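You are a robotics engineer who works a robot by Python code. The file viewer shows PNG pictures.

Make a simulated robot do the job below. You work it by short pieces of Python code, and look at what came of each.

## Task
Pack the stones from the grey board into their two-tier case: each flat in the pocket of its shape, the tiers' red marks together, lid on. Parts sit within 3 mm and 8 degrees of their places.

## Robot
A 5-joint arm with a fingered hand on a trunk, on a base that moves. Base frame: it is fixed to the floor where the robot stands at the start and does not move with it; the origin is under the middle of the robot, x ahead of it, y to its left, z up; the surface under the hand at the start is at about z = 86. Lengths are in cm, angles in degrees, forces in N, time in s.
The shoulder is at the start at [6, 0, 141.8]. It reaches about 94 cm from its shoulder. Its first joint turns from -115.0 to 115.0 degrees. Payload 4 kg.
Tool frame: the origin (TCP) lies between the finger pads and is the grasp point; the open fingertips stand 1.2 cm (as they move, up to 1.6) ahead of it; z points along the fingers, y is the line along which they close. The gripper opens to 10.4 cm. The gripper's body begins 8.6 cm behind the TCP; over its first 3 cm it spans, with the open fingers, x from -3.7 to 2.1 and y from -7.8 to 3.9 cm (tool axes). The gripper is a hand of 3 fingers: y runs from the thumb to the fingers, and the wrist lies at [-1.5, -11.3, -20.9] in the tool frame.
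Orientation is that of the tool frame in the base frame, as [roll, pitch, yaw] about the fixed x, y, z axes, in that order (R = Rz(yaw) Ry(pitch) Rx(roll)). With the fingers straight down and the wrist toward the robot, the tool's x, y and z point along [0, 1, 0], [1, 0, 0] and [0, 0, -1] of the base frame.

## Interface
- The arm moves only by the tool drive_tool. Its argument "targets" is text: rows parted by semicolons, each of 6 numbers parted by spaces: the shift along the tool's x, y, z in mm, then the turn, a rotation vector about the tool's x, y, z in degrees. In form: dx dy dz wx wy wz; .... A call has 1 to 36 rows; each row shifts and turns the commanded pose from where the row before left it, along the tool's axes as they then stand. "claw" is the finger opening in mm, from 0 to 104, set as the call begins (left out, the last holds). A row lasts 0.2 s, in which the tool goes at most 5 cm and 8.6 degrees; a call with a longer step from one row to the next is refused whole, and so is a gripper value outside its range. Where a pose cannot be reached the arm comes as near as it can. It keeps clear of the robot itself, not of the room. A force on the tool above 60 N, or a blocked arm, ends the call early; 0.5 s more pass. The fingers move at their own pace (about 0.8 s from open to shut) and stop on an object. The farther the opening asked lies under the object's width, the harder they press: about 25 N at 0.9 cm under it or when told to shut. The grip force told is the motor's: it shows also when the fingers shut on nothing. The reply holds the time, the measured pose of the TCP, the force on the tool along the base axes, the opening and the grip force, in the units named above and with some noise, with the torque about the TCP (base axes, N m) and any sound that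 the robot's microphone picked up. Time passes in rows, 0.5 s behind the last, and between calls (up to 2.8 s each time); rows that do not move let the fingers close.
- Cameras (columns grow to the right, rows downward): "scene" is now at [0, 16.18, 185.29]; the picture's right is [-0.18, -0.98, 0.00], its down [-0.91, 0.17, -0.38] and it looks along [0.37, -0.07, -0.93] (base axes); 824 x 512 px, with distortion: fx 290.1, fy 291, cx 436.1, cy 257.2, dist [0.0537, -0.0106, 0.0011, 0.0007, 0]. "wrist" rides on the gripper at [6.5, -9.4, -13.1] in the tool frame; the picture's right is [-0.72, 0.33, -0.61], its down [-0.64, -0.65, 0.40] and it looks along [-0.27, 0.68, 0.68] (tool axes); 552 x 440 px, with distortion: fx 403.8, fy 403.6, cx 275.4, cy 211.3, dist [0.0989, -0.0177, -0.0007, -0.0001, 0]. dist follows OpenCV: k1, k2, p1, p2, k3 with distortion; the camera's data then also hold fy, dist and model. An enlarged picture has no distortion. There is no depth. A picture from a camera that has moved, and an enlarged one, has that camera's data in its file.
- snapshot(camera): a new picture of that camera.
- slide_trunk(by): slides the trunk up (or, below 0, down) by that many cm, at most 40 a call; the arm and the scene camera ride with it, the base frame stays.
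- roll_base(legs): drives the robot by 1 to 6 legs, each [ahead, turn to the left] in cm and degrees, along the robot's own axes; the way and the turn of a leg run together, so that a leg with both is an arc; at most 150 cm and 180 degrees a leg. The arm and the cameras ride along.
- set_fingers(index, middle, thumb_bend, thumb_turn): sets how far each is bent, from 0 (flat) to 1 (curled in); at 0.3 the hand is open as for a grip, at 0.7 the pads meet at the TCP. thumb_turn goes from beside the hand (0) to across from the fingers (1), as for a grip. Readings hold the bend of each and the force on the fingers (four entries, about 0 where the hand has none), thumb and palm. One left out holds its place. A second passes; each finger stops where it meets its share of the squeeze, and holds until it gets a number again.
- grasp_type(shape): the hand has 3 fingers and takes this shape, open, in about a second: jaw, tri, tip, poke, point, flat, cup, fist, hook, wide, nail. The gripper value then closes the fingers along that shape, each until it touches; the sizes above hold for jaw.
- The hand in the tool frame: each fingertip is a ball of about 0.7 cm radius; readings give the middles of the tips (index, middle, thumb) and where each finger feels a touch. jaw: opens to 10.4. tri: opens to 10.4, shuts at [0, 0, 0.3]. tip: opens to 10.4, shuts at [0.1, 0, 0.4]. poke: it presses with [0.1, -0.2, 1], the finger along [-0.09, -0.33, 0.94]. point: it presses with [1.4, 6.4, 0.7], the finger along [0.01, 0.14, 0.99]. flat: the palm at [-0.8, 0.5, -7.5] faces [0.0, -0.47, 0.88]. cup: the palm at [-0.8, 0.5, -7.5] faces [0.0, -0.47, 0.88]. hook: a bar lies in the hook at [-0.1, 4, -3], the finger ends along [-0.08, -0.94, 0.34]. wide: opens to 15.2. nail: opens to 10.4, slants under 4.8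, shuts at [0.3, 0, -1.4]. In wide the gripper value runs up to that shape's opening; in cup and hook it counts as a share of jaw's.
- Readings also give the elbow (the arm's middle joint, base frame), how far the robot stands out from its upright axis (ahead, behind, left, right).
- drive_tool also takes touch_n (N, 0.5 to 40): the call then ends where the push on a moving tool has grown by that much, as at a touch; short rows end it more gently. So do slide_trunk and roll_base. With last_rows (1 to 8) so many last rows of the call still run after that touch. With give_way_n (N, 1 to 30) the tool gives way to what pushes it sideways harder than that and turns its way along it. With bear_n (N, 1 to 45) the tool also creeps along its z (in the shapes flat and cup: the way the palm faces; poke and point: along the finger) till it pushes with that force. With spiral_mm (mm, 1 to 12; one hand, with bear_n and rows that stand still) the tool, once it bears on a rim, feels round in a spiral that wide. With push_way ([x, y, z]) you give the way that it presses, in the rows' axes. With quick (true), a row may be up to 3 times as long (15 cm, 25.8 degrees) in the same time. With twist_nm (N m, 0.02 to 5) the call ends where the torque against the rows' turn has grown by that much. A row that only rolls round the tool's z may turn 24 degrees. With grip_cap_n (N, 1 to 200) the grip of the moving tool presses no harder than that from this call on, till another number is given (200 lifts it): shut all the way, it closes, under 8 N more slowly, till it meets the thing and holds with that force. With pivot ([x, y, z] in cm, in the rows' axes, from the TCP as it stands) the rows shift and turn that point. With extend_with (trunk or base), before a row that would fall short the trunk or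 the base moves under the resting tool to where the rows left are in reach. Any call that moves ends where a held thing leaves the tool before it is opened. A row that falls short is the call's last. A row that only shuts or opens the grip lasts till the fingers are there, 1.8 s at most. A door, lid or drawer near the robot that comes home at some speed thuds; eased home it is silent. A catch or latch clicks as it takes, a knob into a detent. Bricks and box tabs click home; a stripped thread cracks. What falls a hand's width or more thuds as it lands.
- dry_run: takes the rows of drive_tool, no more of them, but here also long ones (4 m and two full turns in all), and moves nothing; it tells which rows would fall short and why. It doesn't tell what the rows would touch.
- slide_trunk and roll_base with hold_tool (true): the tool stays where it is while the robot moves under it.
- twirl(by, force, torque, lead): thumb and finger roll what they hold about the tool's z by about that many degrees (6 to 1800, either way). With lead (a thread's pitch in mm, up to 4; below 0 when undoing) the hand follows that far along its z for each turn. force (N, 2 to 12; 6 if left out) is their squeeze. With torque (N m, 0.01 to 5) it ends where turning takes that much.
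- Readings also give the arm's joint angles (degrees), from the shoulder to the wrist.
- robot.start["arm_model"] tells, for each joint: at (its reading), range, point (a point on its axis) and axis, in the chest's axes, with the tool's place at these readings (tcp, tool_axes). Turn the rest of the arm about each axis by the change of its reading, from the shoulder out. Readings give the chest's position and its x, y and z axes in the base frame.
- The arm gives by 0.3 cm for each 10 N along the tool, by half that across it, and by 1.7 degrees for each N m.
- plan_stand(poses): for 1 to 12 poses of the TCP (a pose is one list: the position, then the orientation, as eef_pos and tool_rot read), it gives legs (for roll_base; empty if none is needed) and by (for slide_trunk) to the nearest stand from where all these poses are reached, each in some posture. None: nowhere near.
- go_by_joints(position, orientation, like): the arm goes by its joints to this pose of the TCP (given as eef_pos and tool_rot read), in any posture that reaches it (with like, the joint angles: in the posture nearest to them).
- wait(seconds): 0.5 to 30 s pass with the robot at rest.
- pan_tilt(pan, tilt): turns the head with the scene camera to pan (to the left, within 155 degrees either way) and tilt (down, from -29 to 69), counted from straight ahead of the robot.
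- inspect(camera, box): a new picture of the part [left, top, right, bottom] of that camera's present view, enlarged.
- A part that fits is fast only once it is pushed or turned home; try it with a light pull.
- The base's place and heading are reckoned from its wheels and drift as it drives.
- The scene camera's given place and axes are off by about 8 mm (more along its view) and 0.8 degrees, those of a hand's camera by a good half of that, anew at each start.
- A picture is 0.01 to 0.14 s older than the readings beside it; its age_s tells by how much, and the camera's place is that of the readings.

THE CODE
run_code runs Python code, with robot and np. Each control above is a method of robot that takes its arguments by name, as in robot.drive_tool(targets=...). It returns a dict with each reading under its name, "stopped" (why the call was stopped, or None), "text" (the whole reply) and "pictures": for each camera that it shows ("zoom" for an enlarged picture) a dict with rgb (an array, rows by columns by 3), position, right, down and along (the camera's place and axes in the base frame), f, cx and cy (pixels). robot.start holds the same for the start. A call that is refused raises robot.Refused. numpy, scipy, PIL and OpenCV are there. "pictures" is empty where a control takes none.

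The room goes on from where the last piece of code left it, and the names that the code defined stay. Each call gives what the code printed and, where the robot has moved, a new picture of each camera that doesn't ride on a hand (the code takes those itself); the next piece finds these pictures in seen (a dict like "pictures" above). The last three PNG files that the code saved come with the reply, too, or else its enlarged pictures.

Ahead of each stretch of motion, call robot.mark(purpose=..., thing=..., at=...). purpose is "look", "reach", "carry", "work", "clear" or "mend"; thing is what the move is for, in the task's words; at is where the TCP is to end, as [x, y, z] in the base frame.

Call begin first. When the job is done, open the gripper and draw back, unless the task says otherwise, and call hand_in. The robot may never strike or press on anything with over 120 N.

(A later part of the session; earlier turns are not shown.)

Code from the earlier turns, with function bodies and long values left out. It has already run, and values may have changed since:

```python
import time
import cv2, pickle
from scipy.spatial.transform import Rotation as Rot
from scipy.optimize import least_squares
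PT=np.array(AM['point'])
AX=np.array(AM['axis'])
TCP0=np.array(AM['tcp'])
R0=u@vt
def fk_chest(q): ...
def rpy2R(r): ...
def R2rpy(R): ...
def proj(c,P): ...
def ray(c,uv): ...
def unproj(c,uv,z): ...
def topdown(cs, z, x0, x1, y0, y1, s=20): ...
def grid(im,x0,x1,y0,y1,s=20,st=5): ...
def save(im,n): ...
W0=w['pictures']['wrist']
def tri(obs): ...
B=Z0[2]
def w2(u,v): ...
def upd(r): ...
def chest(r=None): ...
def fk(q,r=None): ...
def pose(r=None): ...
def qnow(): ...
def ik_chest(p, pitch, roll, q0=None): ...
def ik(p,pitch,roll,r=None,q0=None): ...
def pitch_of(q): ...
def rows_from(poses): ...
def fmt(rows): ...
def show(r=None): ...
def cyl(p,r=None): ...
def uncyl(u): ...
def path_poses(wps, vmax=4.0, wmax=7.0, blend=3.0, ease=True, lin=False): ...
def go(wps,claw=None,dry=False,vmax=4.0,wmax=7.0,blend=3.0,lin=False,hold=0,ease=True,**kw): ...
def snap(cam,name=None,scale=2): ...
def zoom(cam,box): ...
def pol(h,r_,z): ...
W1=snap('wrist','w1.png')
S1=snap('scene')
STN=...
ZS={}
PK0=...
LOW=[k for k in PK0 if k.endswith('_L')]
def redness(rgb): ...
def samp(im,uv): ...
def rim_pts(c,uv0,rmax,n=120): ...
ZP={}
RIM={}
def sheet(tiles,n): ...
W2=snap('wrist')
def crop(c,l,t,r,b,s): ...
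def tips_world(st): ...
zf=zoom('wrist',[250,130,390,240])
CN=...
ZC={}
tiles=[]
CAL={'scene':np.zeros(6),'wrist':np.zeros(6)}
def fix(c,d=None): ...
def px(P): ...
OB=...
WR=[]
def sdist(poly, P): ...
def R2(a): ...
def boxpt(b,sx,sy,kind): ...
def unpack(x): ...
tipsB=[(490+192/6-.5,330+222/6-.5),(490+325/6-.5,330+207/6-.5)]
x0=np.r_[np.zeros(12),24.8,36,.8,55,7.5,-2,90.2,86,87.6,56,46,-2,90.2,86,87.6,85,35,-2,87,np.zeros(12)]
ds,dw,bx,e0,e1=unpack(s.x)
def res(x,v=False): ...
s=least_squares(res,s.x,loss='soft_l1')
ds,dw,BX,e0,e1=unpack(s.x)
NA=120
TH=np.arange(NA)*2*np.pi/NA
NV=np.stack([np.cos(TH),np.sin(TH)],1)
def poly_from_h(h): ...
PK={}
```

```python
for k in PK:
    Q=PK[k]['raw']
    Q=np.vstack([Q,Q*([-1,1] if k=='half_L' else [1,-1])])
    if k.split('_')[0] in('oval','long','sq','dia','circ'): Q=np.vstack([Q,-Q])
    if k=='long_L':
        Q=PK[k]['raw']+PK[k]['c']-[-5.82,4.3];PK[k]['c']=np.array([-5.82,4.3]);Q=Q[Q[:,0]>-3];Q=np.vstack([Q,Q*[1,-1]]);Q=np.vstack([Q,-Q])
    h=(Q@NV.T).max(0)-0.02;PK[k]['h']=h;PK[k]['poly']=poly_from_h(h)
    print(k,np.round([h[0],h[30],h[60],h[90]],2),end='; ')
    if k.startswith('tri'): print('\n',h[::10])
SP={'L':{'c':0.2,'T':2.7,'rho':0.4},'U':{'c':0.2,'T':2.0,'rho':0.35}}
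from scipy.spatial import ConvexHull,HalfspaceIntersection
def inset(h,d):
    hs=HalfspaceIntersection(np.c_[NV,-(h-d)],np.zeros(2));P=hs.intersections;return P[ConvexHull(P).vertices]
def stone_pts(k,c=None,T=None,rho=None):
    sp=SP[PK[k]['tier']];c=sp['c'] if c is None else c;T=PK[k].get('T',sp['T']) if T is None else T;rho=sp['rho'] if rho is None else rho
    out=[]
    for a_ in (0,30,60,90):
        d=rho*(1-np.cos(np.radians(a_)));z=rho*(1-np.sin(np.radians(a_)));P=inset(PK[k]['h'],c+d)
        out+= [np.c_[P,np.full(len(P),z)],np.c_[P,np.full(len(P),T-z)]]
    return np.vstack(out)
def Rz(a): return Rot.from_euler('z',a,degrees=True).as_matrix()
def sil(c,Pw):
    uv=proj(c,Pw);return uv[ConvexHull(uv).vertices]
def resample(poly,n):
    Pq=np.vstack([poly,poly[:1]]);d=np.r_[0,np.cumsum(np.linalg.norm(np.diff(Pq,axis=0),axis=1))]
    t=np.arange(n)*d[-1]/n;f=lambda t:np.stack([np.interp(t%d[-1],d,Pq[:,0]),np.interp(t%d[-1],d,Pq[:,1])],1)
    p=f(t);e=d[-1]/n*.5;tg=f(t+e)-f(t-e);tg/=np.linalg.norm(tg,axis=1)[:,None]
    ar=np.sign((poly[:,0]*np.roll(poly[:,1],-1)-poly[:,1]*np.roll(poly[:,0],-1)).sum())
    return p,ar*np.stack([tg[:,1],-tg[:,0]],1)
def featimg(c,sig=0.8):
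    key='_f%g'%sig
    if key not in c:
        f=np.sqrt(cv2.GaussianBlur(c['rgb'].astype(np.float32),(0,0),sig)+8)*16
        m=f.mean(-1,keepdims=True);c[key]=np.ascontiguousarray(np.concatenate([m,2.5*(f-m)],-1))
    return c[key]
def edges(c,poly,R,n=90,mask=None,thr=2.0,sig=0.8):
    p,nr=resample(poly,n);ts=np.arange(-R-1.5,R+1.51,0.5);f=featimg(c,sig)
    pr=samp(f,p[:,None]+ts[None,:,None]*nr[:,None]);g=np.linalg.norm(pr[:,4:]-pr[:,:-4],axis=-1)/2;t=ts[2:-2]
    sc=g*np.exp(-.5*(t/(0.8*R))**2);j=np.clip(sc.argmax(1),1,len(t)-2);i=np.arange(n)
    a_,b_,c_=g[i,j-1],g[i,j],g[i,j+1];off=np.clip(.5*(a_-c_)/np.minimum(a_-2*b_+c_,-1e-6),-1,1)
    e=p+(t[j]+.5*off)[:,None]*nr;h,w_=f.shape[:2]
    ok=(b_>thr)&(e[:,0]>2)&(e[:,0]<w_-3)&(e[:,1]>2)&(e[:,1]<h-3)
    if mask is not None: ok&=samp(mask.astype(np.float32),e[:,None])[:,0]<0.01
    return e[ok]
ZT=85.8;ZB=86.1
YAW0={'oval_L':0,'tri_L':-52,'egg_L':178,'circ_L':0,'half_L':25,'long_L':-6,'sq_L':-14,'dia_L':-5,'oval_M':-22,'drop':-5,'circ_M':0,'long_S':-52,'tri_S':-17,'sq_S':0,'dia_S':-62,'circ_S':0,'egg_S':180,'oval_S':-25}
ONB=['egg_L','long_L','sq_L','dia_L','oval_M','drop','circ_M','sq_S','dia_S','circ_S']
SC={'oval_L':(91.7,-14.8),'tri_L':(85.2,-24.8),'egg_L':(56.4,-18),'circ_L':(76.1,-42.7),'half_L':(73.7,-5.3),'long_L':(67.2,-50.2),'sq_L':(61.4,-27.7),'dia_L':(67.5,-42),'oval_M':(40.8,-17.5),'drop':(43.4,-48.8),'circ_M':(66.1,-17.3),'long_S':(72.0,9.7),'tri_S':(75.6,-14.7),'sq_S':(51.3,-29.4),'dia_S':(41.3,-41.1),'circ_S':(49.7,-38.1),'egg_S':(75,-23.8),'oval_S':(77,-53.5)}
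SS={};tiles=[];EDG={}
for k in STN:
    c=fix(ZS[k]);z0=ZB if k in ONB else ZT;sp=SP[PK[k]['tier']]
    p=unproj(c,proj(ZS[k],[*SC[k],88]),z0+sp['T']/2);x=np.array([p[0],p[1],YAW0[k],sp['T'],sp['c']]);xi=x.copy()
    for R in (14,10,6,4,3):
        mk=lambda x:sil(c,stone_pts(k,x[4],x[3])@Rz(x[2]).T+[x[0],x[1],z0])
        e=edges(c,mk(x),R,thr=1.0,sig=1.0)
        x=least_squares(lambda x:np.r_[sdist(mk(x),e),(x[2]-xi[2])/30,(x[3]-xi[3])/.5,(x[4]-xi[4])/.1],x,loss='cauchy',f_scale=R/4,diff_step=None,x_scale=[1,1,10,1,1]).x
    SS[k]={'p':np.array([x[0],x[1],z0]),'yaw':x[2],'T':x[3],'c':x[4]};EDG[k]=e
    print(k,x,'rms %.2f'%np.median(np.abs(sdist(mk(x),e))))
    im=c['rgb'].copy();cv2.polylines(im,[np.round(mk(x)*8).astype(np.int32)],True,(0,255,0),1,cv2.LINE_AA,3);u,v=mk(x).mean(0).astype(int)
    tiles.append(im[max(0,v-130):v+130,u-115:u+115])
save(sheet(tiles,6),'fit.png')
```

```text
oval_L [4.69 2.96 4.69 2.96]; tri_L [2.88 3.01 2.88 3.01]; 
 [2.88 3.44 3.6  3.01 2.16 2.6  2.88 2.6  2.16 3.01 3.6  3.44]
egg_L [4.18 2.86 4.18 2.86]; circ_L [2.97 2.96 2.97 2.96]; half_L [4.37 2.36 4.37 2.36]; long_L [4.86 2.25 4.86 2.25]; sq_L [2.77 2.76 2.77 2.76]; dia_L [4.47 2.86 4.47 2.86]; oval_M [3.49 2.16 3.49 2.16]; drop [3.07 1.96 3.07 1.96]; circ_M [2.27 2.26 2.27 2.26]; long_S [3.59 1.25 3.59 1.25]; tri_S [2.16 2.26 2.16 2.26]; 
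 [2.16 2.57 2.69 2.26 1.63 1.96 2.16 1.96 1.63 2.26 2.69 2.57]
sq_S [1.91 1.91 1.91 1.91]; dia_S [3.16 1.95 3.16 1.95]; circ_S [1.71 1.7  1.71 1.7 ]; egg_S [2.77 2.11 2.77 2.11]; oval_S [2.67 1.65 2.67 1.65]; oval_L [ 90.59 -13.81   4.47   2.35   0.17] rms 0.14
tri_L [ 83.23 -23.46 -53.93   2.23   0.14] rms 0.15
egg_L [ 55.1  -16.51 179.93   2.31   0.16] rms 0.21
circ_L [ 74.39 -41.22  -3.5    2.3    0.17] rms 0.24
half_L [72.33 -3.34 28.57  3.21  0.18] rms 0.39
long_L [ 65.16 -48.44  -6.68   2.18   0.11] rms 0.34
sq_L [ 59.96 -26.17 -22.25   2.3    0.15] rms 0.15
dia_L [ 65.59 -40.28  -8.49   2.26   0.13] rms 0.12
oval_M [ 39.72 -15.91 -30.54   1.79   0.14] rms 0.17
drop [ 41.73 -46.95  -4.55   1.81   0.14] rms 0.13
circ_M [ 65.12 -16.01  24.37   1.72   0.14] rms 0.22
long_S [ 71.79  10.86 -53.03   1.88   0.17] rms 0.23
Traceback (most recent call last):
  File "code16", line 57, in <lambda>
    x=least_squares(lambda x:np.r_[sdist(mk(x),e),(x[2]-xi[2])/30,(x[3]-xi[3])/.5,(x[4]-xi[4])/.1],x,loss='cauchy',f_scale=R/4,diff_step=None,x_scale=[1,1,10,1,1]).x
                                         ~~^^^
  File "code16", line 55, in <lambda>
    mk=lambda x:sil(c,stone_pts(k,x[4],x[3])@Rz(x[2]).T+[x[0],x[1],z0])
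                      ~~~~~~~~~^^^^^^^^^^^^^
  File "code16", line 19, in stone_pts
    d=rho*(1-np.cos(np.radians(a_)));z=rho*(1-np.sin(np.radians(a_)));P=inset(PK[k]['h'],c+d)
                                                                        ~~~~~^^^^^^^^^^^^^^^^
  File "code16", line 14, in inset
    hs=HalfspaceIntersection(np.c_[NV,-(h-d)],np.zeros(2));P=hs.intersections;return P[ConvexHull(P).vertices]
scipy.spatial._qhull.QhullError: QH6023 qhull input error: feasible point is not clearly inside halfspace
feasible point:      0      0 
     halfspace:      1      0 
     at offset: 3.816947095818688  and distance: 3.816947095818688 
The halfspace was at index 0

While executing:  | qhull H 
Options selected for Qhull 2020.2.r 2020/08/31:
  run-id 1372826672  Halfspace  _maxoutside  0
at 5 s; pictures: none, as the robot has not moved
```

```python
SP={'L':{'c':0.145,'T':2.28,'rho':0.4},'U':{'c':0.145,'T':1.8,'rho':0.35}}
for k,e_ in (('tri_L',0.48),('tri_S',0.355)):
    PK[k]['h']=PK[k]['h']-e_*NV[:,0];PK[k]['c']=PK[k]['c']+[e_,0];h=PK[k]['h'];PK[k]['h']=(h+np.roll(h,40)+np.roll(h,80))/3;PK[k]['poly']=poly_from_h(PK[k]['h'])
for k in ('circ_L','circ_M','circ_S'): PK[k]['h'][:]=PK[k]['h'].mean();PK[k]['poly']=poly_from_h(PK[k]['h'])
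MOD={k:stone_pts(k) for k in PK}
def fit_flat(cs,k,p0,yaw0,Rs=(14,10,6,4,3),masks=None,sig=1.0,thr=1.0,free_z=False):
    x=np.array([p0[0],p0[1],yaw0,0.]);xi=x.copy()
    mk=lambda c,x:sil(c,MOD[k]@Rz(x[2]).T+[x[0],x[1],p0[2]+x[3]])
    for R in Rs:
        es=[edges(c,mk(c,x),R,thr=thr,sig=sig,mask=None if masks is None else masks[i]) for i,c in enumerate(cs)]
        x=least_squares(lambda x:np.r_[np.concatenate([sdist(mk(c,x),e) for c,e in zip(cs,es)]),(x[2]-xi[2])/30,x[3]/(0.3 if free_z else 0.001)],x,loss='cauchy',f_scale=R/4,x_scale=[1,1,10,1]).x
    d=np.concatenate([sdist(mk(c,x),e) for c,e in zip(cs,es)])
    return x,(np.abs(d)<1).sum(),[mk(c,x) for c in cs],es
def overlay(c,polys,pts=None,box=None,s=1,col=(0,255,0)):
    im=c['rgb'].copy()
    if s!=1: im=cv2.resize(im,None,fx=s,fy=s,interpolation=cv2.INTER_CUBIC)
    for P in polys: cv2.polylines(im,[np.round(((P+.5)*s-.5)*8).astype(np.int32)],True,col,1,cv2.LINE_AA,3)
    if pts is not None:
        for p in pts: cv2.circle(im,(int(round((p[0]+.5)*s-.5)),int(round((p[1]+.5)*s-.5))),1,(255,0,255),-1)
    if box is not None: l,t,r,b=[int(max(0,v*s)) for v in box];im=im[t:b,l:r]
    return im
tiles=[]
for k in STN:
    c=fix(ZS[k]);z0=ZB if k in ONB else ZT;sp=SP[PK[k]['tier']]
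    p=unproj(c,proj(ZS[k],[*SC[k],88]),z0+sp['T']/2);p[2]=z0
    if k.startswith('tri'): p[:2]+=R2(YAW0[k])@[0.4,0]
    o=max([fit_flat([c],k,p+[dx,0,0],YAW0[k]+d) for d in (-12,0,12) for dx in (-.3,.3)],key=lambda o:o[1]);x=o[0]
    SS[k]={'p':np.array([x[0],x[1],z0]),'yaw':x[2]}
    bf=R2(3.27)@(x[:2]-[55,-31.3])
    print(k,x[:3],o[1],'table frame',bf,round(x[2]+3.27,1))
    u,v=o[2][0].mean(0);tiles.append(overlay(c,o[2],box=(u-115,v-130,u+115,v+130)))
save(sheet(tiles,6),'fit.png')
for P in [(72.8,-13.1),(71.6,-53.6),(39.8,-11.4),(38.3,-52)]: print(unproj(fix(S1),proj(S1,[*P,88]),ZB))
```

```text
oval_L [ 90.63 -13.82   3.98] 82 table frame [34.57 19.48] 7.3
tri_L [ 83.5  -23.84 -53.99] 90 table frame [28.03  9.08] -50.7
egg_L [ 55.1  -16.51 179.85] 84 table frame [-0.74 14.77] 183.1
circ_L [ 74.4  -41.23 -15.33] 88 table frame [19.93 -8.81] -12.1
half_L [72.38 -3.34 27.77] 90 table frame [15.75 28.9 ] 31.0
long_L [ 65.13 -48.4   -6.18] 86 table frame [ 11.08 -16.49] -2.9
sq_L [ 59.96 -26.18 -22.27] 83 table frame [4.66 5.4 ] -19.0
dia_L [ 65.58 -40.28  -8.23] 90 table frame [11.08 -8.36] -5.0
oval_M [ 39.72 -15.91 -30.52] 86 table frame [-16.13  14.49] -27.2
drop [ 41.73 -46.95  -4.49] 90 table frame [-12.36 -16.38] -1.2
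circ_M [ 65.09 -15.99 -12.68] 85 table frame [ 9.2  15.86] -9.4
long_S [ 71.83  10.86 -52.78] 89 table frame [14.39 43.05] -49.5
tri_S [ 74.75 -13.78 -20.45] 82 table frame [18.72 18.62] -17.2
sq_S [ 49.94 -27.91  -2.04] 83 table frame [-5.25  3.1 ] 1.2
dia_S [ 39.82 -39.3  -65.9 ] 90 table frame [-14.7   -8.85] -62.6
circ_S [ 48.13 -36.44 -12.79] 87 table frame [-6.56 -5.53] -9.5
egg_S [ 73.92 -22.77 187.25] 48 table frame [18.4   9.59] 190.5
oval_S [ 75.25 -52.09 -29.37] 90 table frame [ 21.4 -19.6] -26.1
[ 72.5  -12.19  86.1 ]
[ 70.29 -52.61  86.1 ]
[ 39.21 -10.11  86.1 ]
[ 36.93 -50.68  86.1 ]
at 5 s; pictures: fit.png
```

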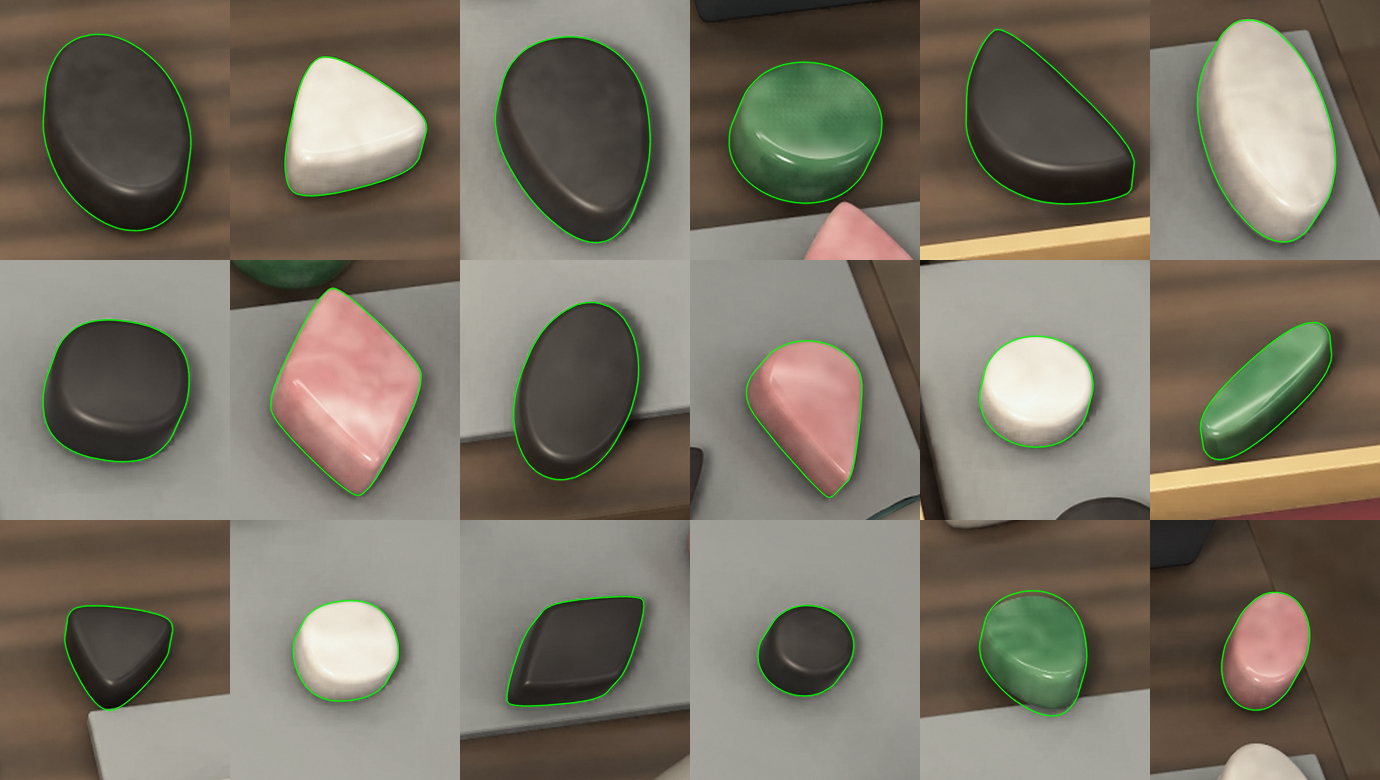

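```python
k='egg_S';c=fix(ZS[k]);p=SS[k]['p']
oo=sorted([fit_flat([c],k,p,y_) for y_ in range(0,360,30)],key=lambda o:-o[1])
for o in oo[:4]: print(o[0],o[1])
o=oo[0];SS[k]={'p':np.array([o[0][0],o[0][1],ZT]),'yaw':o[0][2]}
u,v=o[2][0].mean(0);t1=overlay(c,o[2],box=(u-115,v-130,u+115,v+130),s=2)
zb=zoom('scene',[380,280,460,420]);zl=zoom('scene',[265,260,385,330]);zr=zoom('scene',[540,200,640,270])
save(sheet([t1,zb['rgb'][:,200:660]],2),'a.png');save(np.vstack([zl['rgb'],zr['rgb']]),'b.png')
ZL,ZR,ZBASE=zl,zr,zb
```

```text
[ 73.95 -22.78 187.35  -0.  ] 48
[ 74.16 -22.87  35.23  -0.  ] 46
[ 73.94 -22.78 187.33  -0.  ] 46
[ 73.93 -22.78 187.38  -0.  ] 45
at 5 s; pictures: a.png, b.png
```

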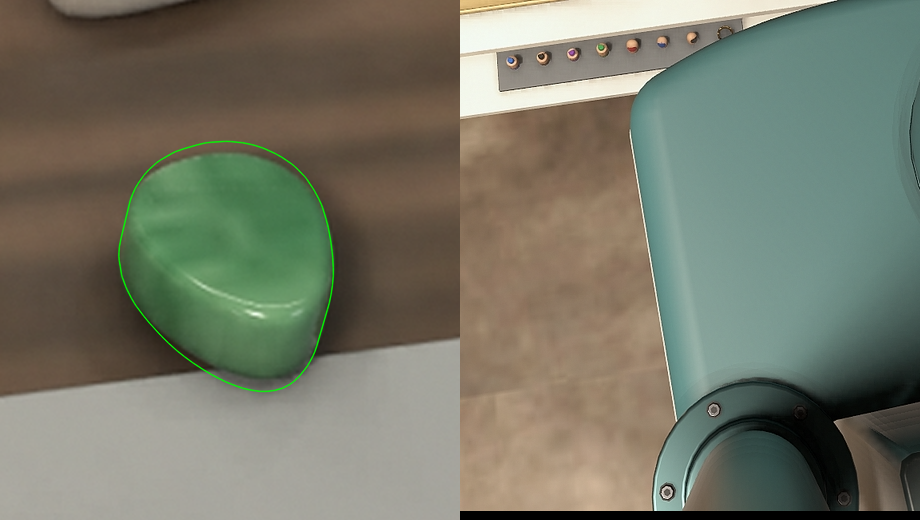

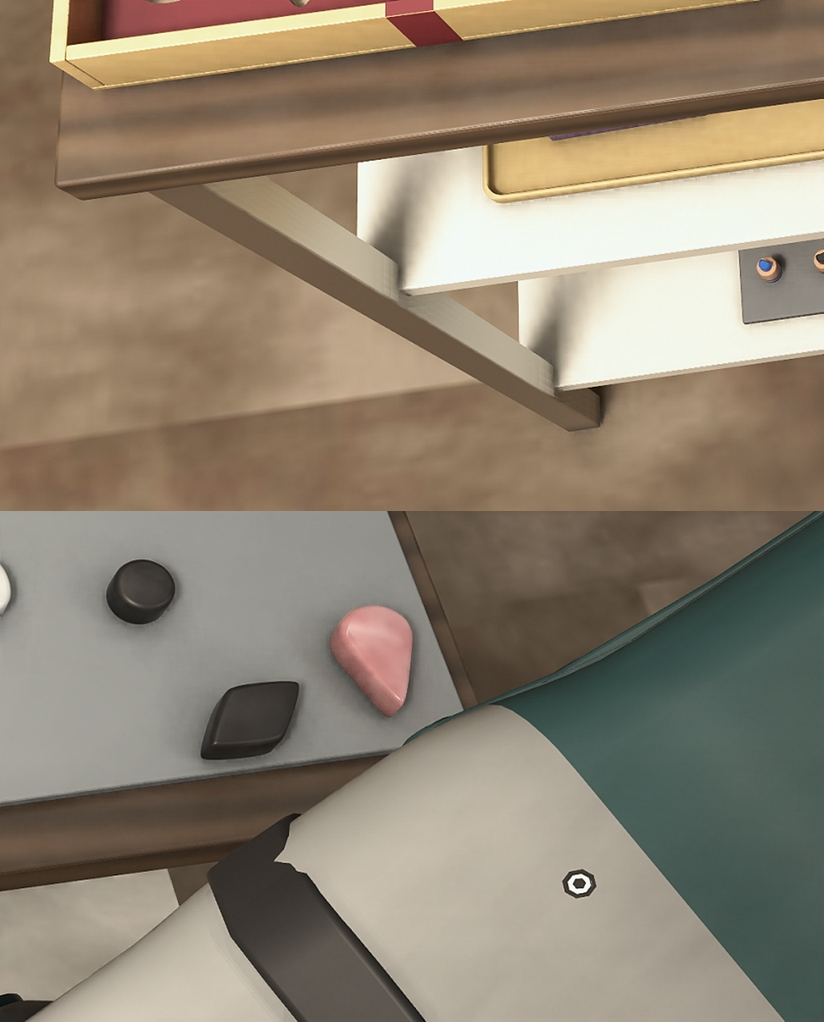

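```python
k='egg_S';c=fix(ZS[k]);x=np.array([*SS[k]['p'][:2],187.,-5.])
def mk(x):
    P=MOD[k]@Rot.from_euler('y',x[3],degrees=True).as_matrix().T@Rz(x[2]).T;P[:,2]-=P[:,2].min();return sil(c,P+[x[0],x[1],ZT])
for R in (12,8,5,3,3):
    e=edges(c,mk(x),R,thr=1,sig=1.0);x=least_squares(lambda x:sdist(mk(x),e),x,loss='cauchy',f_scale=R/4,x_scale=[1,1,10,10]).x
print(x,(np.abs(sdist(mk(x),e))<1).sum());XEGG=x.copy()
u,v=mk(x).mean(0);t1=overlay(c,[mk(x)],box=(u-115,v-130,u+115,v+130),s=2)
c2=fix(ZS['oval_M']);u,v=proj(c2,[39.7,-14,86.5]);t2=overlay(c2,[],box=(u-160,v-130,u+120,v+130),s=2)
save(sheet([t1,t2],2),'a.png')
TY=-3.27;TO=np.array(BX['L'][:2])
def toT(p): p=np.array(p,float);return np.r_[R2(-TY)@(p[:2]-TO),p[2:]]
cl=fix(ZL)
print('top corner',toT(unproj(cl,[57,184],ZT)),'leg foot',toT(unproj(cl,[568,431],0)),toT(unproj(cl,[599,425],0)))
cr=fix(ZR);print('edge',toT(unproj(cr,[0,868-511],ZT)))
print('robot',toT([0,0]))
for k in SS: print(k,toT(SS[k]['p']),round(SS[k]['yaw']-TY,1))
print(toT(BX['U'][:2]),toT(BX['D'][:2]))
for P in [(82.5,-40.2),(82,-52),(100,0),(36,-55)]: print(toT(unproj(fix(S1),proj(S1,[*P,88]),ZT)))
```

```text
[ 73.44 -22.63 184.81 -12.02] 90
top corner [-17.09  59.14  85.8 ] leg foot [-15.06  58.33   0.  ] [-14.92  55.51   0.  ]
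edge [-16.96 -34.66  85.8 ]
robot [-53.28 -11.84]
oval_L [ 37.99 -20.47  85.8 ] 7.3
tri_L [ 31.44 -30.87  85.8 ] -50.7
egg_L [  2.68 -25.18  86.1 ] 183.1
circ_L [ 23.35 -48.75  85.8 ] -12.1
half_L [ 19.17 -11.05  85.8 ] 31.0
long_L [ 14.5  -56.44  86.1 ] -2.9
sq_L [  8.08 -34.55  86.1 ] -19.0
dia_L [ 14.49 -48.31  86.1 ] -5.0
oval_M [-12.71 -25.45  86.1 ] -27.2
drop [ -8.94 -56.33  86.1 ] -1.2
circ_M [ 12.62 -24.08  86.1 ] -9.4
long_S [17.81  3.1  85.8 ] -49.5
tri_S [ 22.14 -21.33  85.8 ] -17.2
sq_S [ -1.83 -36.85  86.1 ] 1.2
dia_S [-11.28 -48.8   86.1 ] -62.6
circ_S [ -3.15 -45.47  86.1 ] -9.5
egg_S [ 21.85 -30.36  85.8 ] 190.6
oval_S [ 24.82 -59.55  85.8 ] -26.1
[ 0.14 39.45] [30.52 29.29]
[ 30.66 -46.69  85.8 ]
[ 30.51 -58.47  85.8 ]
[47.15 -5.45 85.8 ]
[-15.59 -63.61  85.8 ]
at 5 s; pictures: a.png
```

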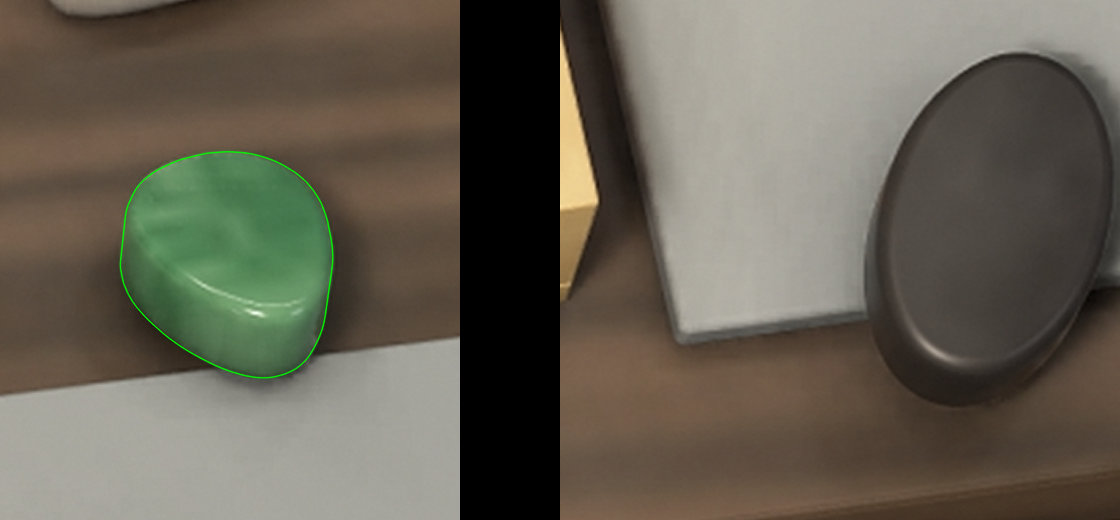

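```python
ZB=86.55
def dry_q(qs):
    ps=[pose()];q=qnow()
    for qq in qs:
        qq=np.array(qq,float);n=int(np.ceil(np.abs(qq-q).max()/12))
        ps+=[fk(q+(qq-q)*t) for t in np.linspace(0,1,n+1)[1:]];q=qq
    t=robot.dry_run(targets=fmt(rows_from(ps)))['text'];return t.split('fingertips at')[0][:420],len(ps)-1
for q1_ in (100,108,112,-80,-90,-100,-110):
    print(q1_,dry_q([[q1_,70,0,50,0,15,0]]))
print(dry_q([[74,85,0,10,0,35,30]]))
print(dry_q([[74,50,0,70,0,97,171]]))
for k in ONB:
    c=fix(ZS[k]);p=SS[k]['p'];T_=SP[PK[k]['tier']]['T'];p=unproj(c,proj(c,p+[0,0,T_/2]),ZB+T_/2);p[2]=ZB
    o=fit_flat([c],k,p,SS[k]['yaw'],Rs=(5,3,3));SS[k]={'p':np.array([*o[0][:2],ZB]),'yaw':o[0][2]}
SS['egg_S']={'p':np.array([XEGG[0],XEGG[1],ZT]),'yaw':XEGG[2]}
```

```text
100 ('every row is in reach\n', 8)
108 ('every row is in reach\n', 8)
112 ('every row is in reach\n', 8)
-80 ('every row is in reach\n', 13)
-90 ('every row is in reach\n', 14)
-100 ('every row is in reach\n', 15)
-110 ('every row is in reach\n', 16)
('every row is in reach\n', 11)
('every row is in reach\n', 15)
at 5 s; pictures: scene
```

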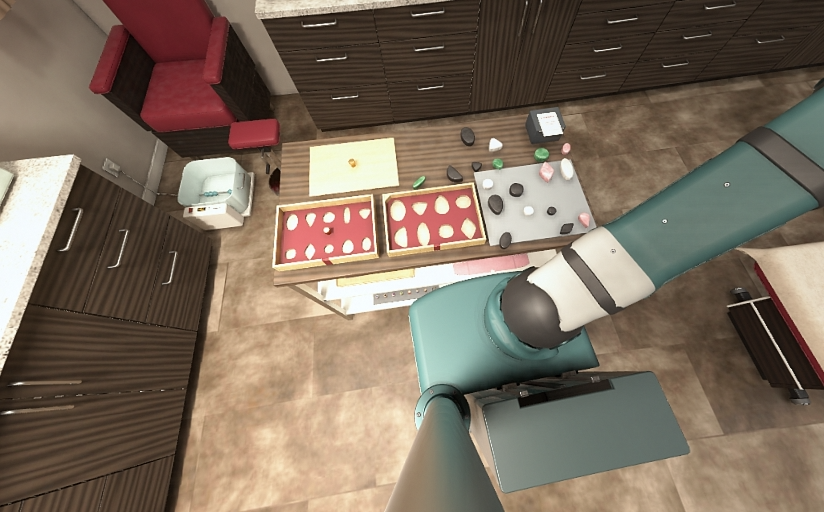

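```python
RD=np.array([[0,1,0],[1,0,0],[0,0,-1.]]).T
AROLL=R0.T@AX[6];AROLL/=np.linalg.norm(AROLL);WR_T=R0.T@(PT[5]-TCP0)
def toolR(gam,lam,tau=0):
    # gam: azimuth of the closing line; lam>0: index side (tool +x) low; tau>0: fingers lower than thumb
    return Rz(gam)@Rot.from_euler('y',tau,degrees=True).as_matrix()@Rot.from_euler('x',-lam,degrees=True).as_matrix()@RD
def centroid(P):
    Q=np.roll(P,-1,0);cr=P[:,0]*Q[:,1]-Q[:,0]*P[:,1];return ((P+Q)*cr[:,None]).sum(0)/(3*cr.sum())
for k in PK:
    PK[k]['out']=inset(PK[k]['h'],0.145);PK[k]['hs']=(PK[k]['out']@NV.T).max(0);PK[k]['com']=centroid(PK[k]['out'])
def chord(k,al,off=0.):
    u=np.array([np.cos(np.radians(al)),np.sin(np.radians(al))]);v=np.array([-u[1],u[0]]);o=PK[k]['com']+off*v
    h=PK[k]['hs']+0.7-NV@o;nu=NV@u;res_=[]
    for s_ in (1,-1):
        m=s_*nu>0.05;t=np.where(m,h/np.where(m,s_*nu,1),1e9);j=t.argmin()
        w_=np.exp(-(t-t[j])/0.004);n=(NV*w_[:,None]).sum(0);n/=np.linalg.norm(n)
        res_.append((o+s_*t[j]*u,np.degrees(np.arctan2(s_*n@v,s_*n@u))))
    return res_ # finger (ball centre, deviation), thumb
ST_T={k:(toT(SS[k]['p']),SS[k]['yaw']-TY) for k in SS}
SYM={'oval':[0,180],'long':[0,180],'dia':[0,180],'sq':[0,90,180,270],'tri':[0,120,240],'egg':[0],'half':[0],'drop':[0],'circ':[0]}
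def cdist(poly,P): return sdist(poly,P)
WALL=np.array([[11.64,17.17],[-11.64,17.17],[-11.64,-17.17],[11.64,-17.17]])
WALL_L=np.array([[11.64,14.7],[9.17,17.17],[-11.64,17.17],[-11.64,-17.17],[11.64,-17.17]])
def finger_samples(pf,pt,gam,lam,hs,opn):
    u=np.array([np.cos(np.radians(gam)),np.sin(np.radians(gam))]);v=np.array([-u[1],u[0]]);hs=np.array(hs)[:,None]
    sh=v*np.tan(np.radians(lam))*hs
    return np.vstack([pf+u*(opn+0.15*hs)+sh,pt-u*(opn+0.15*hs)+sh])
def clear_pocket(k,pf,pt,gam,lam,others):
    t=PK[k]['tier'];P=finger_samples(pf,pt,gam,lam,[0,1.5 if t=='L' else 2.4],0.3)
    cw=(-sdist(WALL_L if t=='L' else WALL,P)-np.array([.7,.95,.7,.95])).min()
    cn=min([(sdist(PK[j]['out']+PK[j]['c'],P[[0,2]])-0.72).min() for j in others if j!=k and PK[j]['tier']==t and np.linalg.norm(PK[j]['c']-PK[k]['c'])<16]+[9])
    return cw,cn
OUTT={k:PK[k]['out']@R2(ST_T[k][1]).T+ST_T[k][0][:2] for k in PK}
LBOX=np.array([[12.43,17.96],[-12.43,17.96],[-12.43,-17.96],[12.43,-17.96]])
def clear_board(k,pf,pt,gam,lam,others):
    P=finger_samples(pf,pt,gam,lam,[0,0.8],0.6)
    cn=min([(sdist(OUTT[j],P)-0.75).min() for j in others if j!=k and np.linalg.norm(ST_T[j][0]-ST_T[k][0])<16]+[9])
    return min(cn,(sdist(LBOX,finger_samples(pf,pt,gam,lam,[0,2.6],0.6))-0.95).min())
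def stand(tcp,R,Xs):
    a=R@AROLL;W=np.array(tcp)+R@WR_T;psi=np.degrees(np.arctan2(a[1],a[0]));p=np.degrees(np.arcsin(-a[2]))
    if abs(psi)>90: psi-=180*np.sign(psi);p=180-p
    d=(W[0]-Xs)/np.cos(np.radians(psi));return psi,d,W[1]-d*np.sin(np.radians(psi)),p
print(toolR(0,20)@AROLL,toolR(0,20)[:,0])
def options(k,Xs,lo,hi,lams=range(-40,41,5),dmax=66.5,others=None,tau=0):
    out=[];others=list(PK) if others is None else others
    p1,y1=ST_T[k];circ=k.startswith('circ')
    for sy in (range(-60,61,4) if circ else SYM[k.split('_')[0]]):
        ys=(y1+sy) if not circ else sy
        for al in range(-90,91,3):
            for off in ((0,) if k.split('_')[0] not in('tri','drop','half','egg') else (-.6,-.3,0,.3,.6)):
                (pf,df),(pt,dt)=chord(k,al,off);dev=max(abs(df),abs(dt));wd=np.linalg.norm(pf-pt)-1.4
                if dev>33 or wd>8.6: continue
                mid=(pf+pt)/2
                for lam in lams:
                    s2=stand([*(PK[k]['c']+mid),88.3],toolR(al,lam,tau),Xs)
                    if not(lo<=s2[0]<=hi and s2[1]<dmax): continue
                    s1=stand([*(p1[:2]+R2(ys)@mid),88],toolR(al+ys,lam,tau),Xs)
                    if not(lo<=s1[0]<=hi and s1[1]<dmax): continue
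                    if s1[3]>90 and (abs(lam)<12 or (k not in('egg_L','egg_S'))): continue
                    cw,cn=clear_pocket(k,PK[k]['c']+pf,PK[k]['c']+pt,al,lam,others)
                    cb=clear_board(k,p1[:2]+R2(ys)@pf,p1[:2]+R2(ys)@pt,al+ys,lam,others)
                    cost=(dev/15)**2+(lam/25)**2+(off/.5)**2+(max(0,.6-min(cw,cn))/.3)**2+(max(0,.6-cb)/.5)**2+abs(s1[2]-s2[2])/40+(max(0,max(s1[1],s2[1])-63)/3)**2+max(0,wd-7)
                    out.append((cost,dict(ys=round(ys,1),al=al,off=off,lam=lam,dev=round(dev),wd=round(wd,1),cw=round(cw,1),cn=round(cn,1),cb=round(cb,1),pick=np.round(s1).tolist(),place=np.round(s2).tolist())))
    return sorted(out,key=lambda o:o[0])
def fo(o): return '%.1f '%o[0]+' '.join('%s=%s'%(a_,b_) for a_,b_ in o[1].items())
t0=time.time()
for k in PK:
    if k.startswith('circ'): continue
    for nm,lo,hi in (('faceL',-20,70),('faceR',-70,18)):
        o=options(k,-49.5,lo,hi)
        print(k,nm,fo(o[0]) if o else None)
print(time.time()-t0)
```

```text
[ 0.6  -0.27 -0.75] [ 0.    0.94 -0.34]
oval_L faceL None
oval_L faceR None
tri_L faceL 3.0 ys=-50.7 al=3 off=0 lam=-35 dev=5 wd=5.5 cw=1.4 cn=2.0 cb=3.6 pick=[-10.0, 64.0, -19.0, 41.0] place=[40.0, 58.0, -47.0, 41.0]
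tri_L faceR None
egg_L faceL 4.0 ys=183.9 al=24 off=-0.3 lam=15 dev=21 wd=7.4 cw=0.6 cn=4.2 cb=2.5 pick=[9.0, 65.0, -33.0, 130.0] place=[5.0, 43.0, -9.0, 50.0]
egg_L faceR 4.0 ys=183.9 al=24 off=-0.3 lam=15 dev=21 wd=7.4 cw=0.6 cn=4.2 cb=2.5 pick=[9.0, 65.0, -33.0, 130.0] place=[5.0, 43.0, -9.0, 50.0]
half_L faceL 3.5 ys=31.0 al=-21 off=0 lam=-5 dev=18 wd=7.6 cw=0.7 cn=1.9 cb=1.2 pick=[17.0, 61.0, -34.0, 53.0] place=[-14.0, 33.0, 22.0, 53.0]
half_L faceR 3.4 ys=31.0 al=-21 off=0 lam=5 dev=18 wd=7.6 cw=0.8 cn=1.9 cb=1.1 pick=[3.0, 58.0, -16.0, 53.0] place=[-28.0, 38.0, 34.0, 53.0]
long_L faceL 4.1 ys=-3.0 al=72 off=0 lam=30 dev=14 wd=4.5 cw=3.0 cn=2.2 cb=1.2 pick=[35.0, 63.0, -100.0, 44.0] place=[38.0, 40.0, -29.0, 44.0]
long_L faceR 3.6 ys=-3.0 al=-69 off=0 lam=-30 dev=16 wd=4.5 cw=2.8 cn=2.3 cb=1.4 pick=[-38.0, 63.0, -10.0, 44.0] place=[-35.0, 35.0, 31.0, 44.0]
sq_L faceL 0.3 ys=-19.2 al=0 off=0 lam=0 dev=0 wd=5.2 cw=1.0 cn=3.3 cb=4.4 pick=[-19.0, 49.0, -16.0, 53.0] place=[0.0, 32.0, -6.0, 53.0]
sq_L faceR 0.1 ys=-19.2 al=-12 off=0 lam=5 dev=4 wd=5.3 cw=1.1 cn=3.3 cb=3.8 pick=[-38.0, 60.0, 9.0, 53.0] place=[-19.0, 34.0, 9.0, 53.0]
dia_L faceL 1.7 ys=-5.1 al=54 off=0 lam=15 dev=6 wd=5.2 cw=0.5 cn=2.6 cb=2.4 pick=[30.0, 61.0, -85.0, 50.0] place=[35.0, 41.0, -43.0, 50.0]
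dia_L faceR 2.1 ys=-5.1 al=-42 off=0 lam=-10 dev=17 wd=5.5 cw=0.5 cn=3.2 cb=2.4 pick=[-34.0, 63.0, -8.0, 52.0] place=[-29.0, 36.0, 9.0, 52.0]
oval_M faceL 2.6 ys=-27.1 al=33 off=0 lam=-5 dev=22 wd=5.6 cw=0.4 cn=3.6 cb=6.0 pick=[13.0, 26.0, -36.0, 53.0] place=[40.0, 63.0, -35.0, 53.0]
oval_M faceR 2.7 ys=-27.1 al=-30 off=0 lam=-5 dev=22 wd=5.7 cw=0.5 cn=2.8 cb=3.8 pick=[-50.0, 43.0, 16.0, 53.0] place=[-23.0, 49.0, 36.0, 53.0]
drop faceL 2.3 ys=-1.4 al=60 off=-0.3 lam=15 dev=9 wd=3.7 cw=2.0 cn=1.7 cb=3.1 pick=[40.0, 42.0, -90.0, 50.0] place=[41.0, 64.0, -43.0, 50.0]
drop faceR 3.0 ys=-1.4 al=-63 off=0.3 lam=-15 dev=8 wd=3.6 cw=2.1 cn=1.8 cb=1.4 pick=[-45.0, 43.0, -18.0, 50.0] place=[-44.0, 64.0, 58.0, 50.0]
long_S faceL 3.8 ys=-49.5 al=78 off=0 lam=30 dev=12 wd=2.3 cw=3.9 cn=2.0 cb=1.2 pick=[-5.0, 53.0, 10.0, 44.0] place=[44.0, 63.0, -60.0, 44.0]
long_S faceR 8.7 ys=-49.5 al=57 off=0 lam=40 dev=30 wd=2.8 cw=3.0 cn=2.2 cb=1.1 pick=[-33.0, 65.0, 49.0, 38.0] place=[17.0, 41.0, -21.0, 38.0]
tri_S faceL 0.3 ys=-17.2 al=0 off=0 lam=-5 dev=0 wd=4.0 cw=1.0 cn=5.2 cb=4.3 pick=[-11.0, 61.0, -10.0, 53.0] place=[7.0, 45.0, -22.0, 53.0]
tri_S faceR 0.3 ys=-17.2 al=0 off=0 lam=-5 dev=0 wd=4.0 cw=1.0 cn=5.2 cb=4.3 pick=[-11.0, 61.0, -10.0, 53.0] place=[7.0, 45.0, -22.0, 53.0]
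sq_S faceL 1.3 ys=0.5 al=0 off=0 lam=0 dev=0 wd=3.5 cw=0.9 cn=4.9 cb=3.5 pick=[0.0, 36.0, -39.0, 53.0] place=[0.0, 31.0, 12.0, 53.0]
sq_S faceR 1.2 ys=0.5 al=-36 off=0 lam=0 dev=2 wd=3.7 cw=0.6 cn=3.2 cb=4.8 pick=[-36.0, 46.0, -5.0, 53.0] place=[-36.0, 41.0, 43.0, 53.0]
dia_S faceL 0.2 ys=-62.6 al=60 off=0 lam=10 dev=3 wd=3.5 cw=2.1 cn=2.2 cb=3.6 pick=[-16.0, 28.0, -38.0, 52.0] place=[47.0, 52.0, -40.0, 52.0]
dia_S faceR 2.0 ys=-62.6 al=51 off=0 lam=30 dev=10 wd=3.6 cw=1.0 cn=2.5 cb=3.7 pick=[-45.0, 41.0, -8.0, 44.0] place=[17.0, 30.0, -5.0, 44.0]
egg_S faceL None
egg_S faceR None
oval_S faceL 1.6 ys=-26.1 al=15 off=0 lam=-5 dev=13 wd=4.9 cw=0.4 cn=4.2 cb=2.2 pick=[-4.0, 63.0, -56.0, 53.0] place=[22.0, 35.0, -33.0, 53.0]
oval_S faceR 1.9 ys=-26.1 al=15 off=0 lam=0 dev=13 wd=4.9 cw=0.4 cn=4.2 cb=2.2 pick=[-11.0, 64.0, -47.0, 53.0] place=[15.0, 33.0, -27.0, 53.0]
55.597585916519165
at 5 s; pictures: none, as the robot has not moved
```

```python
def ik_full(p,R,pc,Rc,flip=False):
    pl=Rc.T@(np.array(p)-pc);Rl=Rc.T@R;a=Rl@AROLL;W=pl+Rl@WR_T
    psi=np.arctan2(W[1],W[0]-6);hv=np.array([np.cos(psi),np.sin(psi),0]);lat=np.array([-hv[1],hv[0],0])
    pitch=np.degrees(np.arctan2(-a[2],a@hv));off=np.degrees(np.arcsin(a@lat))
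    qq=np.array([-np.degrees(psi),90,0,pitch,0,0,0.]);Rq=fk_chest(qq)[1];rv=Rot.from_matrix(Rq.T@Rl).as_rotvec()
    return pitch,np.degrees(rv@AROLL),off
def pr_of(lam,tau=0,flip=False):
    R=toolR(0,lam,tau);a=R@AROLL;psi=np.degrees(np.arctan2(a[1],a[0]));pitch=np.degrees(np.arcsin(-a[2]))
    qq=np.array([-psi,90,0,pitch,0,0,0.]);rv=Rot.from_matrix(fk_chest(qq)[1].T@R).as_rotvec();roll=np.degrees(rv@AROLL)
    if flip: pitch=180-pitch;roll=roll-180*np.sign(roll)
    return pitch,roll,-psi
for lam in (-40,-30,-20,-10,0,10,20,30): print(lam,np.round(pr_of(lam),1))
pc,Rc=chest();pc2=pc-[0,0,24]
p,R=pose();print('hold',ik_chest(Rc.T@(p-pc2),53.1,0))
for lam in (-30,-25,-20,0,20,25):
    pi,ro,_=pr_of(lam)
    qq,e=ik_chest(Rc.T@(SS['circ_L']['p']+[0,0,2]-pc2),pi,ro);R=Rc@fk_chest(qq)[1];g1=np.degrees(np.arctan2(R[1,1],R[0,1]))-TY
    pk=np.r_[TO+R2(TY)@PK['circ_L']['c'],88.8];q2_,e2=ik_chest(Rc.T@(pk-pc2),pi,ro);R=Rc@fk_chest(q2_)[1];g2=np.degrees(np.arctan2(R[1,1],R[0,1]))-TY
    (pf,_),(pt,_)=chord('circ_L',g2);(pf1,_),(pt1,_)=chord('circ_L',g1)
    print(lam,qq,round(e,2),round(g1),round(g2),np.round(clear_pocket('circ_L',PK['circ_L']['c']+pf,PK['circ_L']['c']+pt,g2,lam,[]),1),round(clear_board('circ_L',ST_T['circ_L'][0][:2]+pf1,ST_T['circ_L'][0][:2]+pt1,g1,lam,list(PK)),1))
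print('sheet corner',tri([(fix(S1),(732,248)),(fix(W2),(437/1.5,207/1.5))]))
zz=zoom('scene',[700,150,824,420]);save(zz['rgb'],'a.png')
```

```text
-40 [ 37.7  54.4 -40.5]
-30 [ 43.8  43.8 -33.6]
-20 [ 48.6  31.2 -24.4]
-10 [ 51.9  16.3 -13. ]
0 [53.  0. -0.]
10 [ 51.9 -16.3  13. ]
20 [ 48.6 -31.2  24.4]
30 [ 43.8 -43.8  33.6]
hold (array([ 73.94,  -3.11,   0.  , 135.32,   0.  ,  10.9 ,   0.  ]), np.float64(1.3467549863594902e-13))
-30 [33.59 72.98  0.   55.21  0.    5.56 43.81] 0.0 -64 -39 [0.1 9. ] 3.3
-25 [33.46 74.11  0.   51.07  0.   11.2  37.77] 0.0 -59 -34 [0.5 9. ] 3.0
-20 [33.29 75.59  0.   46.5   0.   16.54 31.17] 0.0 -54 -29 [0.9 9. ] 2.7
0 [32.14 82.42  0.   29.61  0.   30.97  0.  ] 0.0 -29 -3 [0.9 9. ] 1.1
20 [ 30.67  77.92   0.    39.93   0.    20.78 -31.16] 0.0 -3 24 [1.4 9. ] -0.1
25 [ 30.36  76.06   0.    44.73   0.    15.59 -37.77] 0.0 2 29 [1.7 9. ] -0.1
sheet corner (array([  28.99, -131.41,   49.69]), [0.41, 0.41])
at 5 s; pictures: a.png
```

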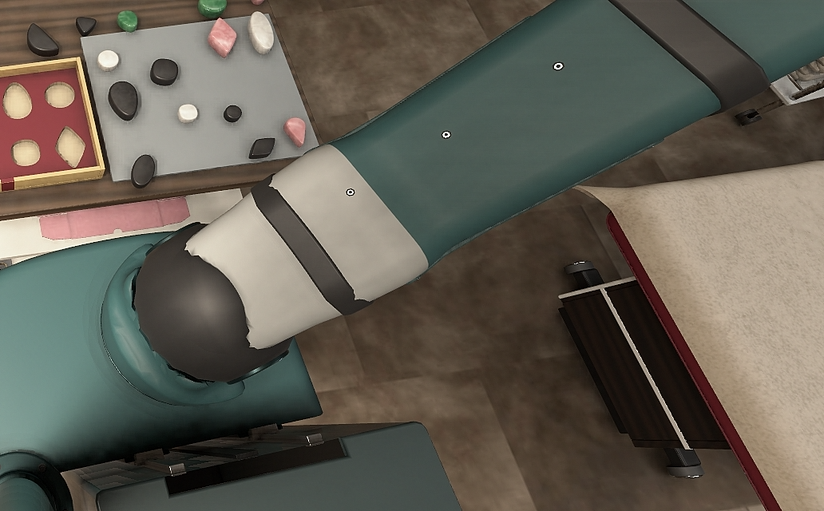

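```python
robot.mark(purpose='reach',thing='round green stone',at=[74.4,-41.2,88])
r=upd(robot.slide_trunk(by=-24,hold_tool=True));show()
r=upd(robot.grasp_type(shape='tip'));show()
S2=snap('scene');W3=snap('wrist','w.png')
ZP2={}
for k in PK0:
    b_=BX[PK[k]['tier']];P=np.r_[b_[:2]+R2(b_[2])@PK[k]['c'],b_[7]]
    u,v=proj(fix(S2),P);ZP2[k]=zoom('scene',[u-45,v-28,u+45,v+28])
ZS2={}
for k in SS:
    u,v=proj(fix(S2),SS[k]['p']+[0,0,1]);ZS2[k]=zoom('scene',[u-45,v-28,u+45,v+28])
```

```text
stopped None | time_s 8.6 | eef_pos [19.09, -39.9, 109.94] | tool_rot [-179.8, 0.0, 16.0] | contact_force [-0.5, 0.1, 0.6] | moment [-0.02, 0.01, 0.0] | gripper_width 10.36 | grip_force 0.1 | bend [0.3, 0.3, 0.3, 0.97] | finger forces [0.0, 0.0, 0.0, 0.1, 0.0, 0.1] | fingertips [[0.59, 5.86, 0.35], [-1.07, 5.92, 0.45], [-0.01, -5.97, 0.2]] | joint angles [73.9, -2.8, 0.0, 135.2, 0.0, 10.8, 0.2] | robot x, y, heading [-0.07, -0.13, -0.1] | chest position [-0.01, 0.03, 117.99] | stands out [28.6, 28.6, 32.6, 47.8] | 
stopped None | time_s 9.5 | eef_pos [19.17, -39.98, 109.92] | tool_rot [-179.7, 0.0, 16.0] | contact_force [0.2, 0.0, -0.2] | moment [0.0, 0.0, -0.01] | gripper_width 9.76 | grip_force 0.1 | bend [0.31, 0.9, 0.3, 0.97] | finger forces [0.1, 0.0, 0.1, 0.1, 0.1, 0.1] | fingertips [[0.09, 5.75, 0.22], [-0.9, -0.31, -4.3], [-0.01, -5.97, 0.2]] | joint angles [73.9, -2.7, 0.0, 135.2, 0.0, 10.8, 0.2] | robot x, y, heading [-0.07, -0.13, -0.1] | chest position [-0.01, 0.02, 117.99] | stands out [28.6, 28.6, 32.6, 46.6] |
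at 31 s; pictures: scene, w.png
```

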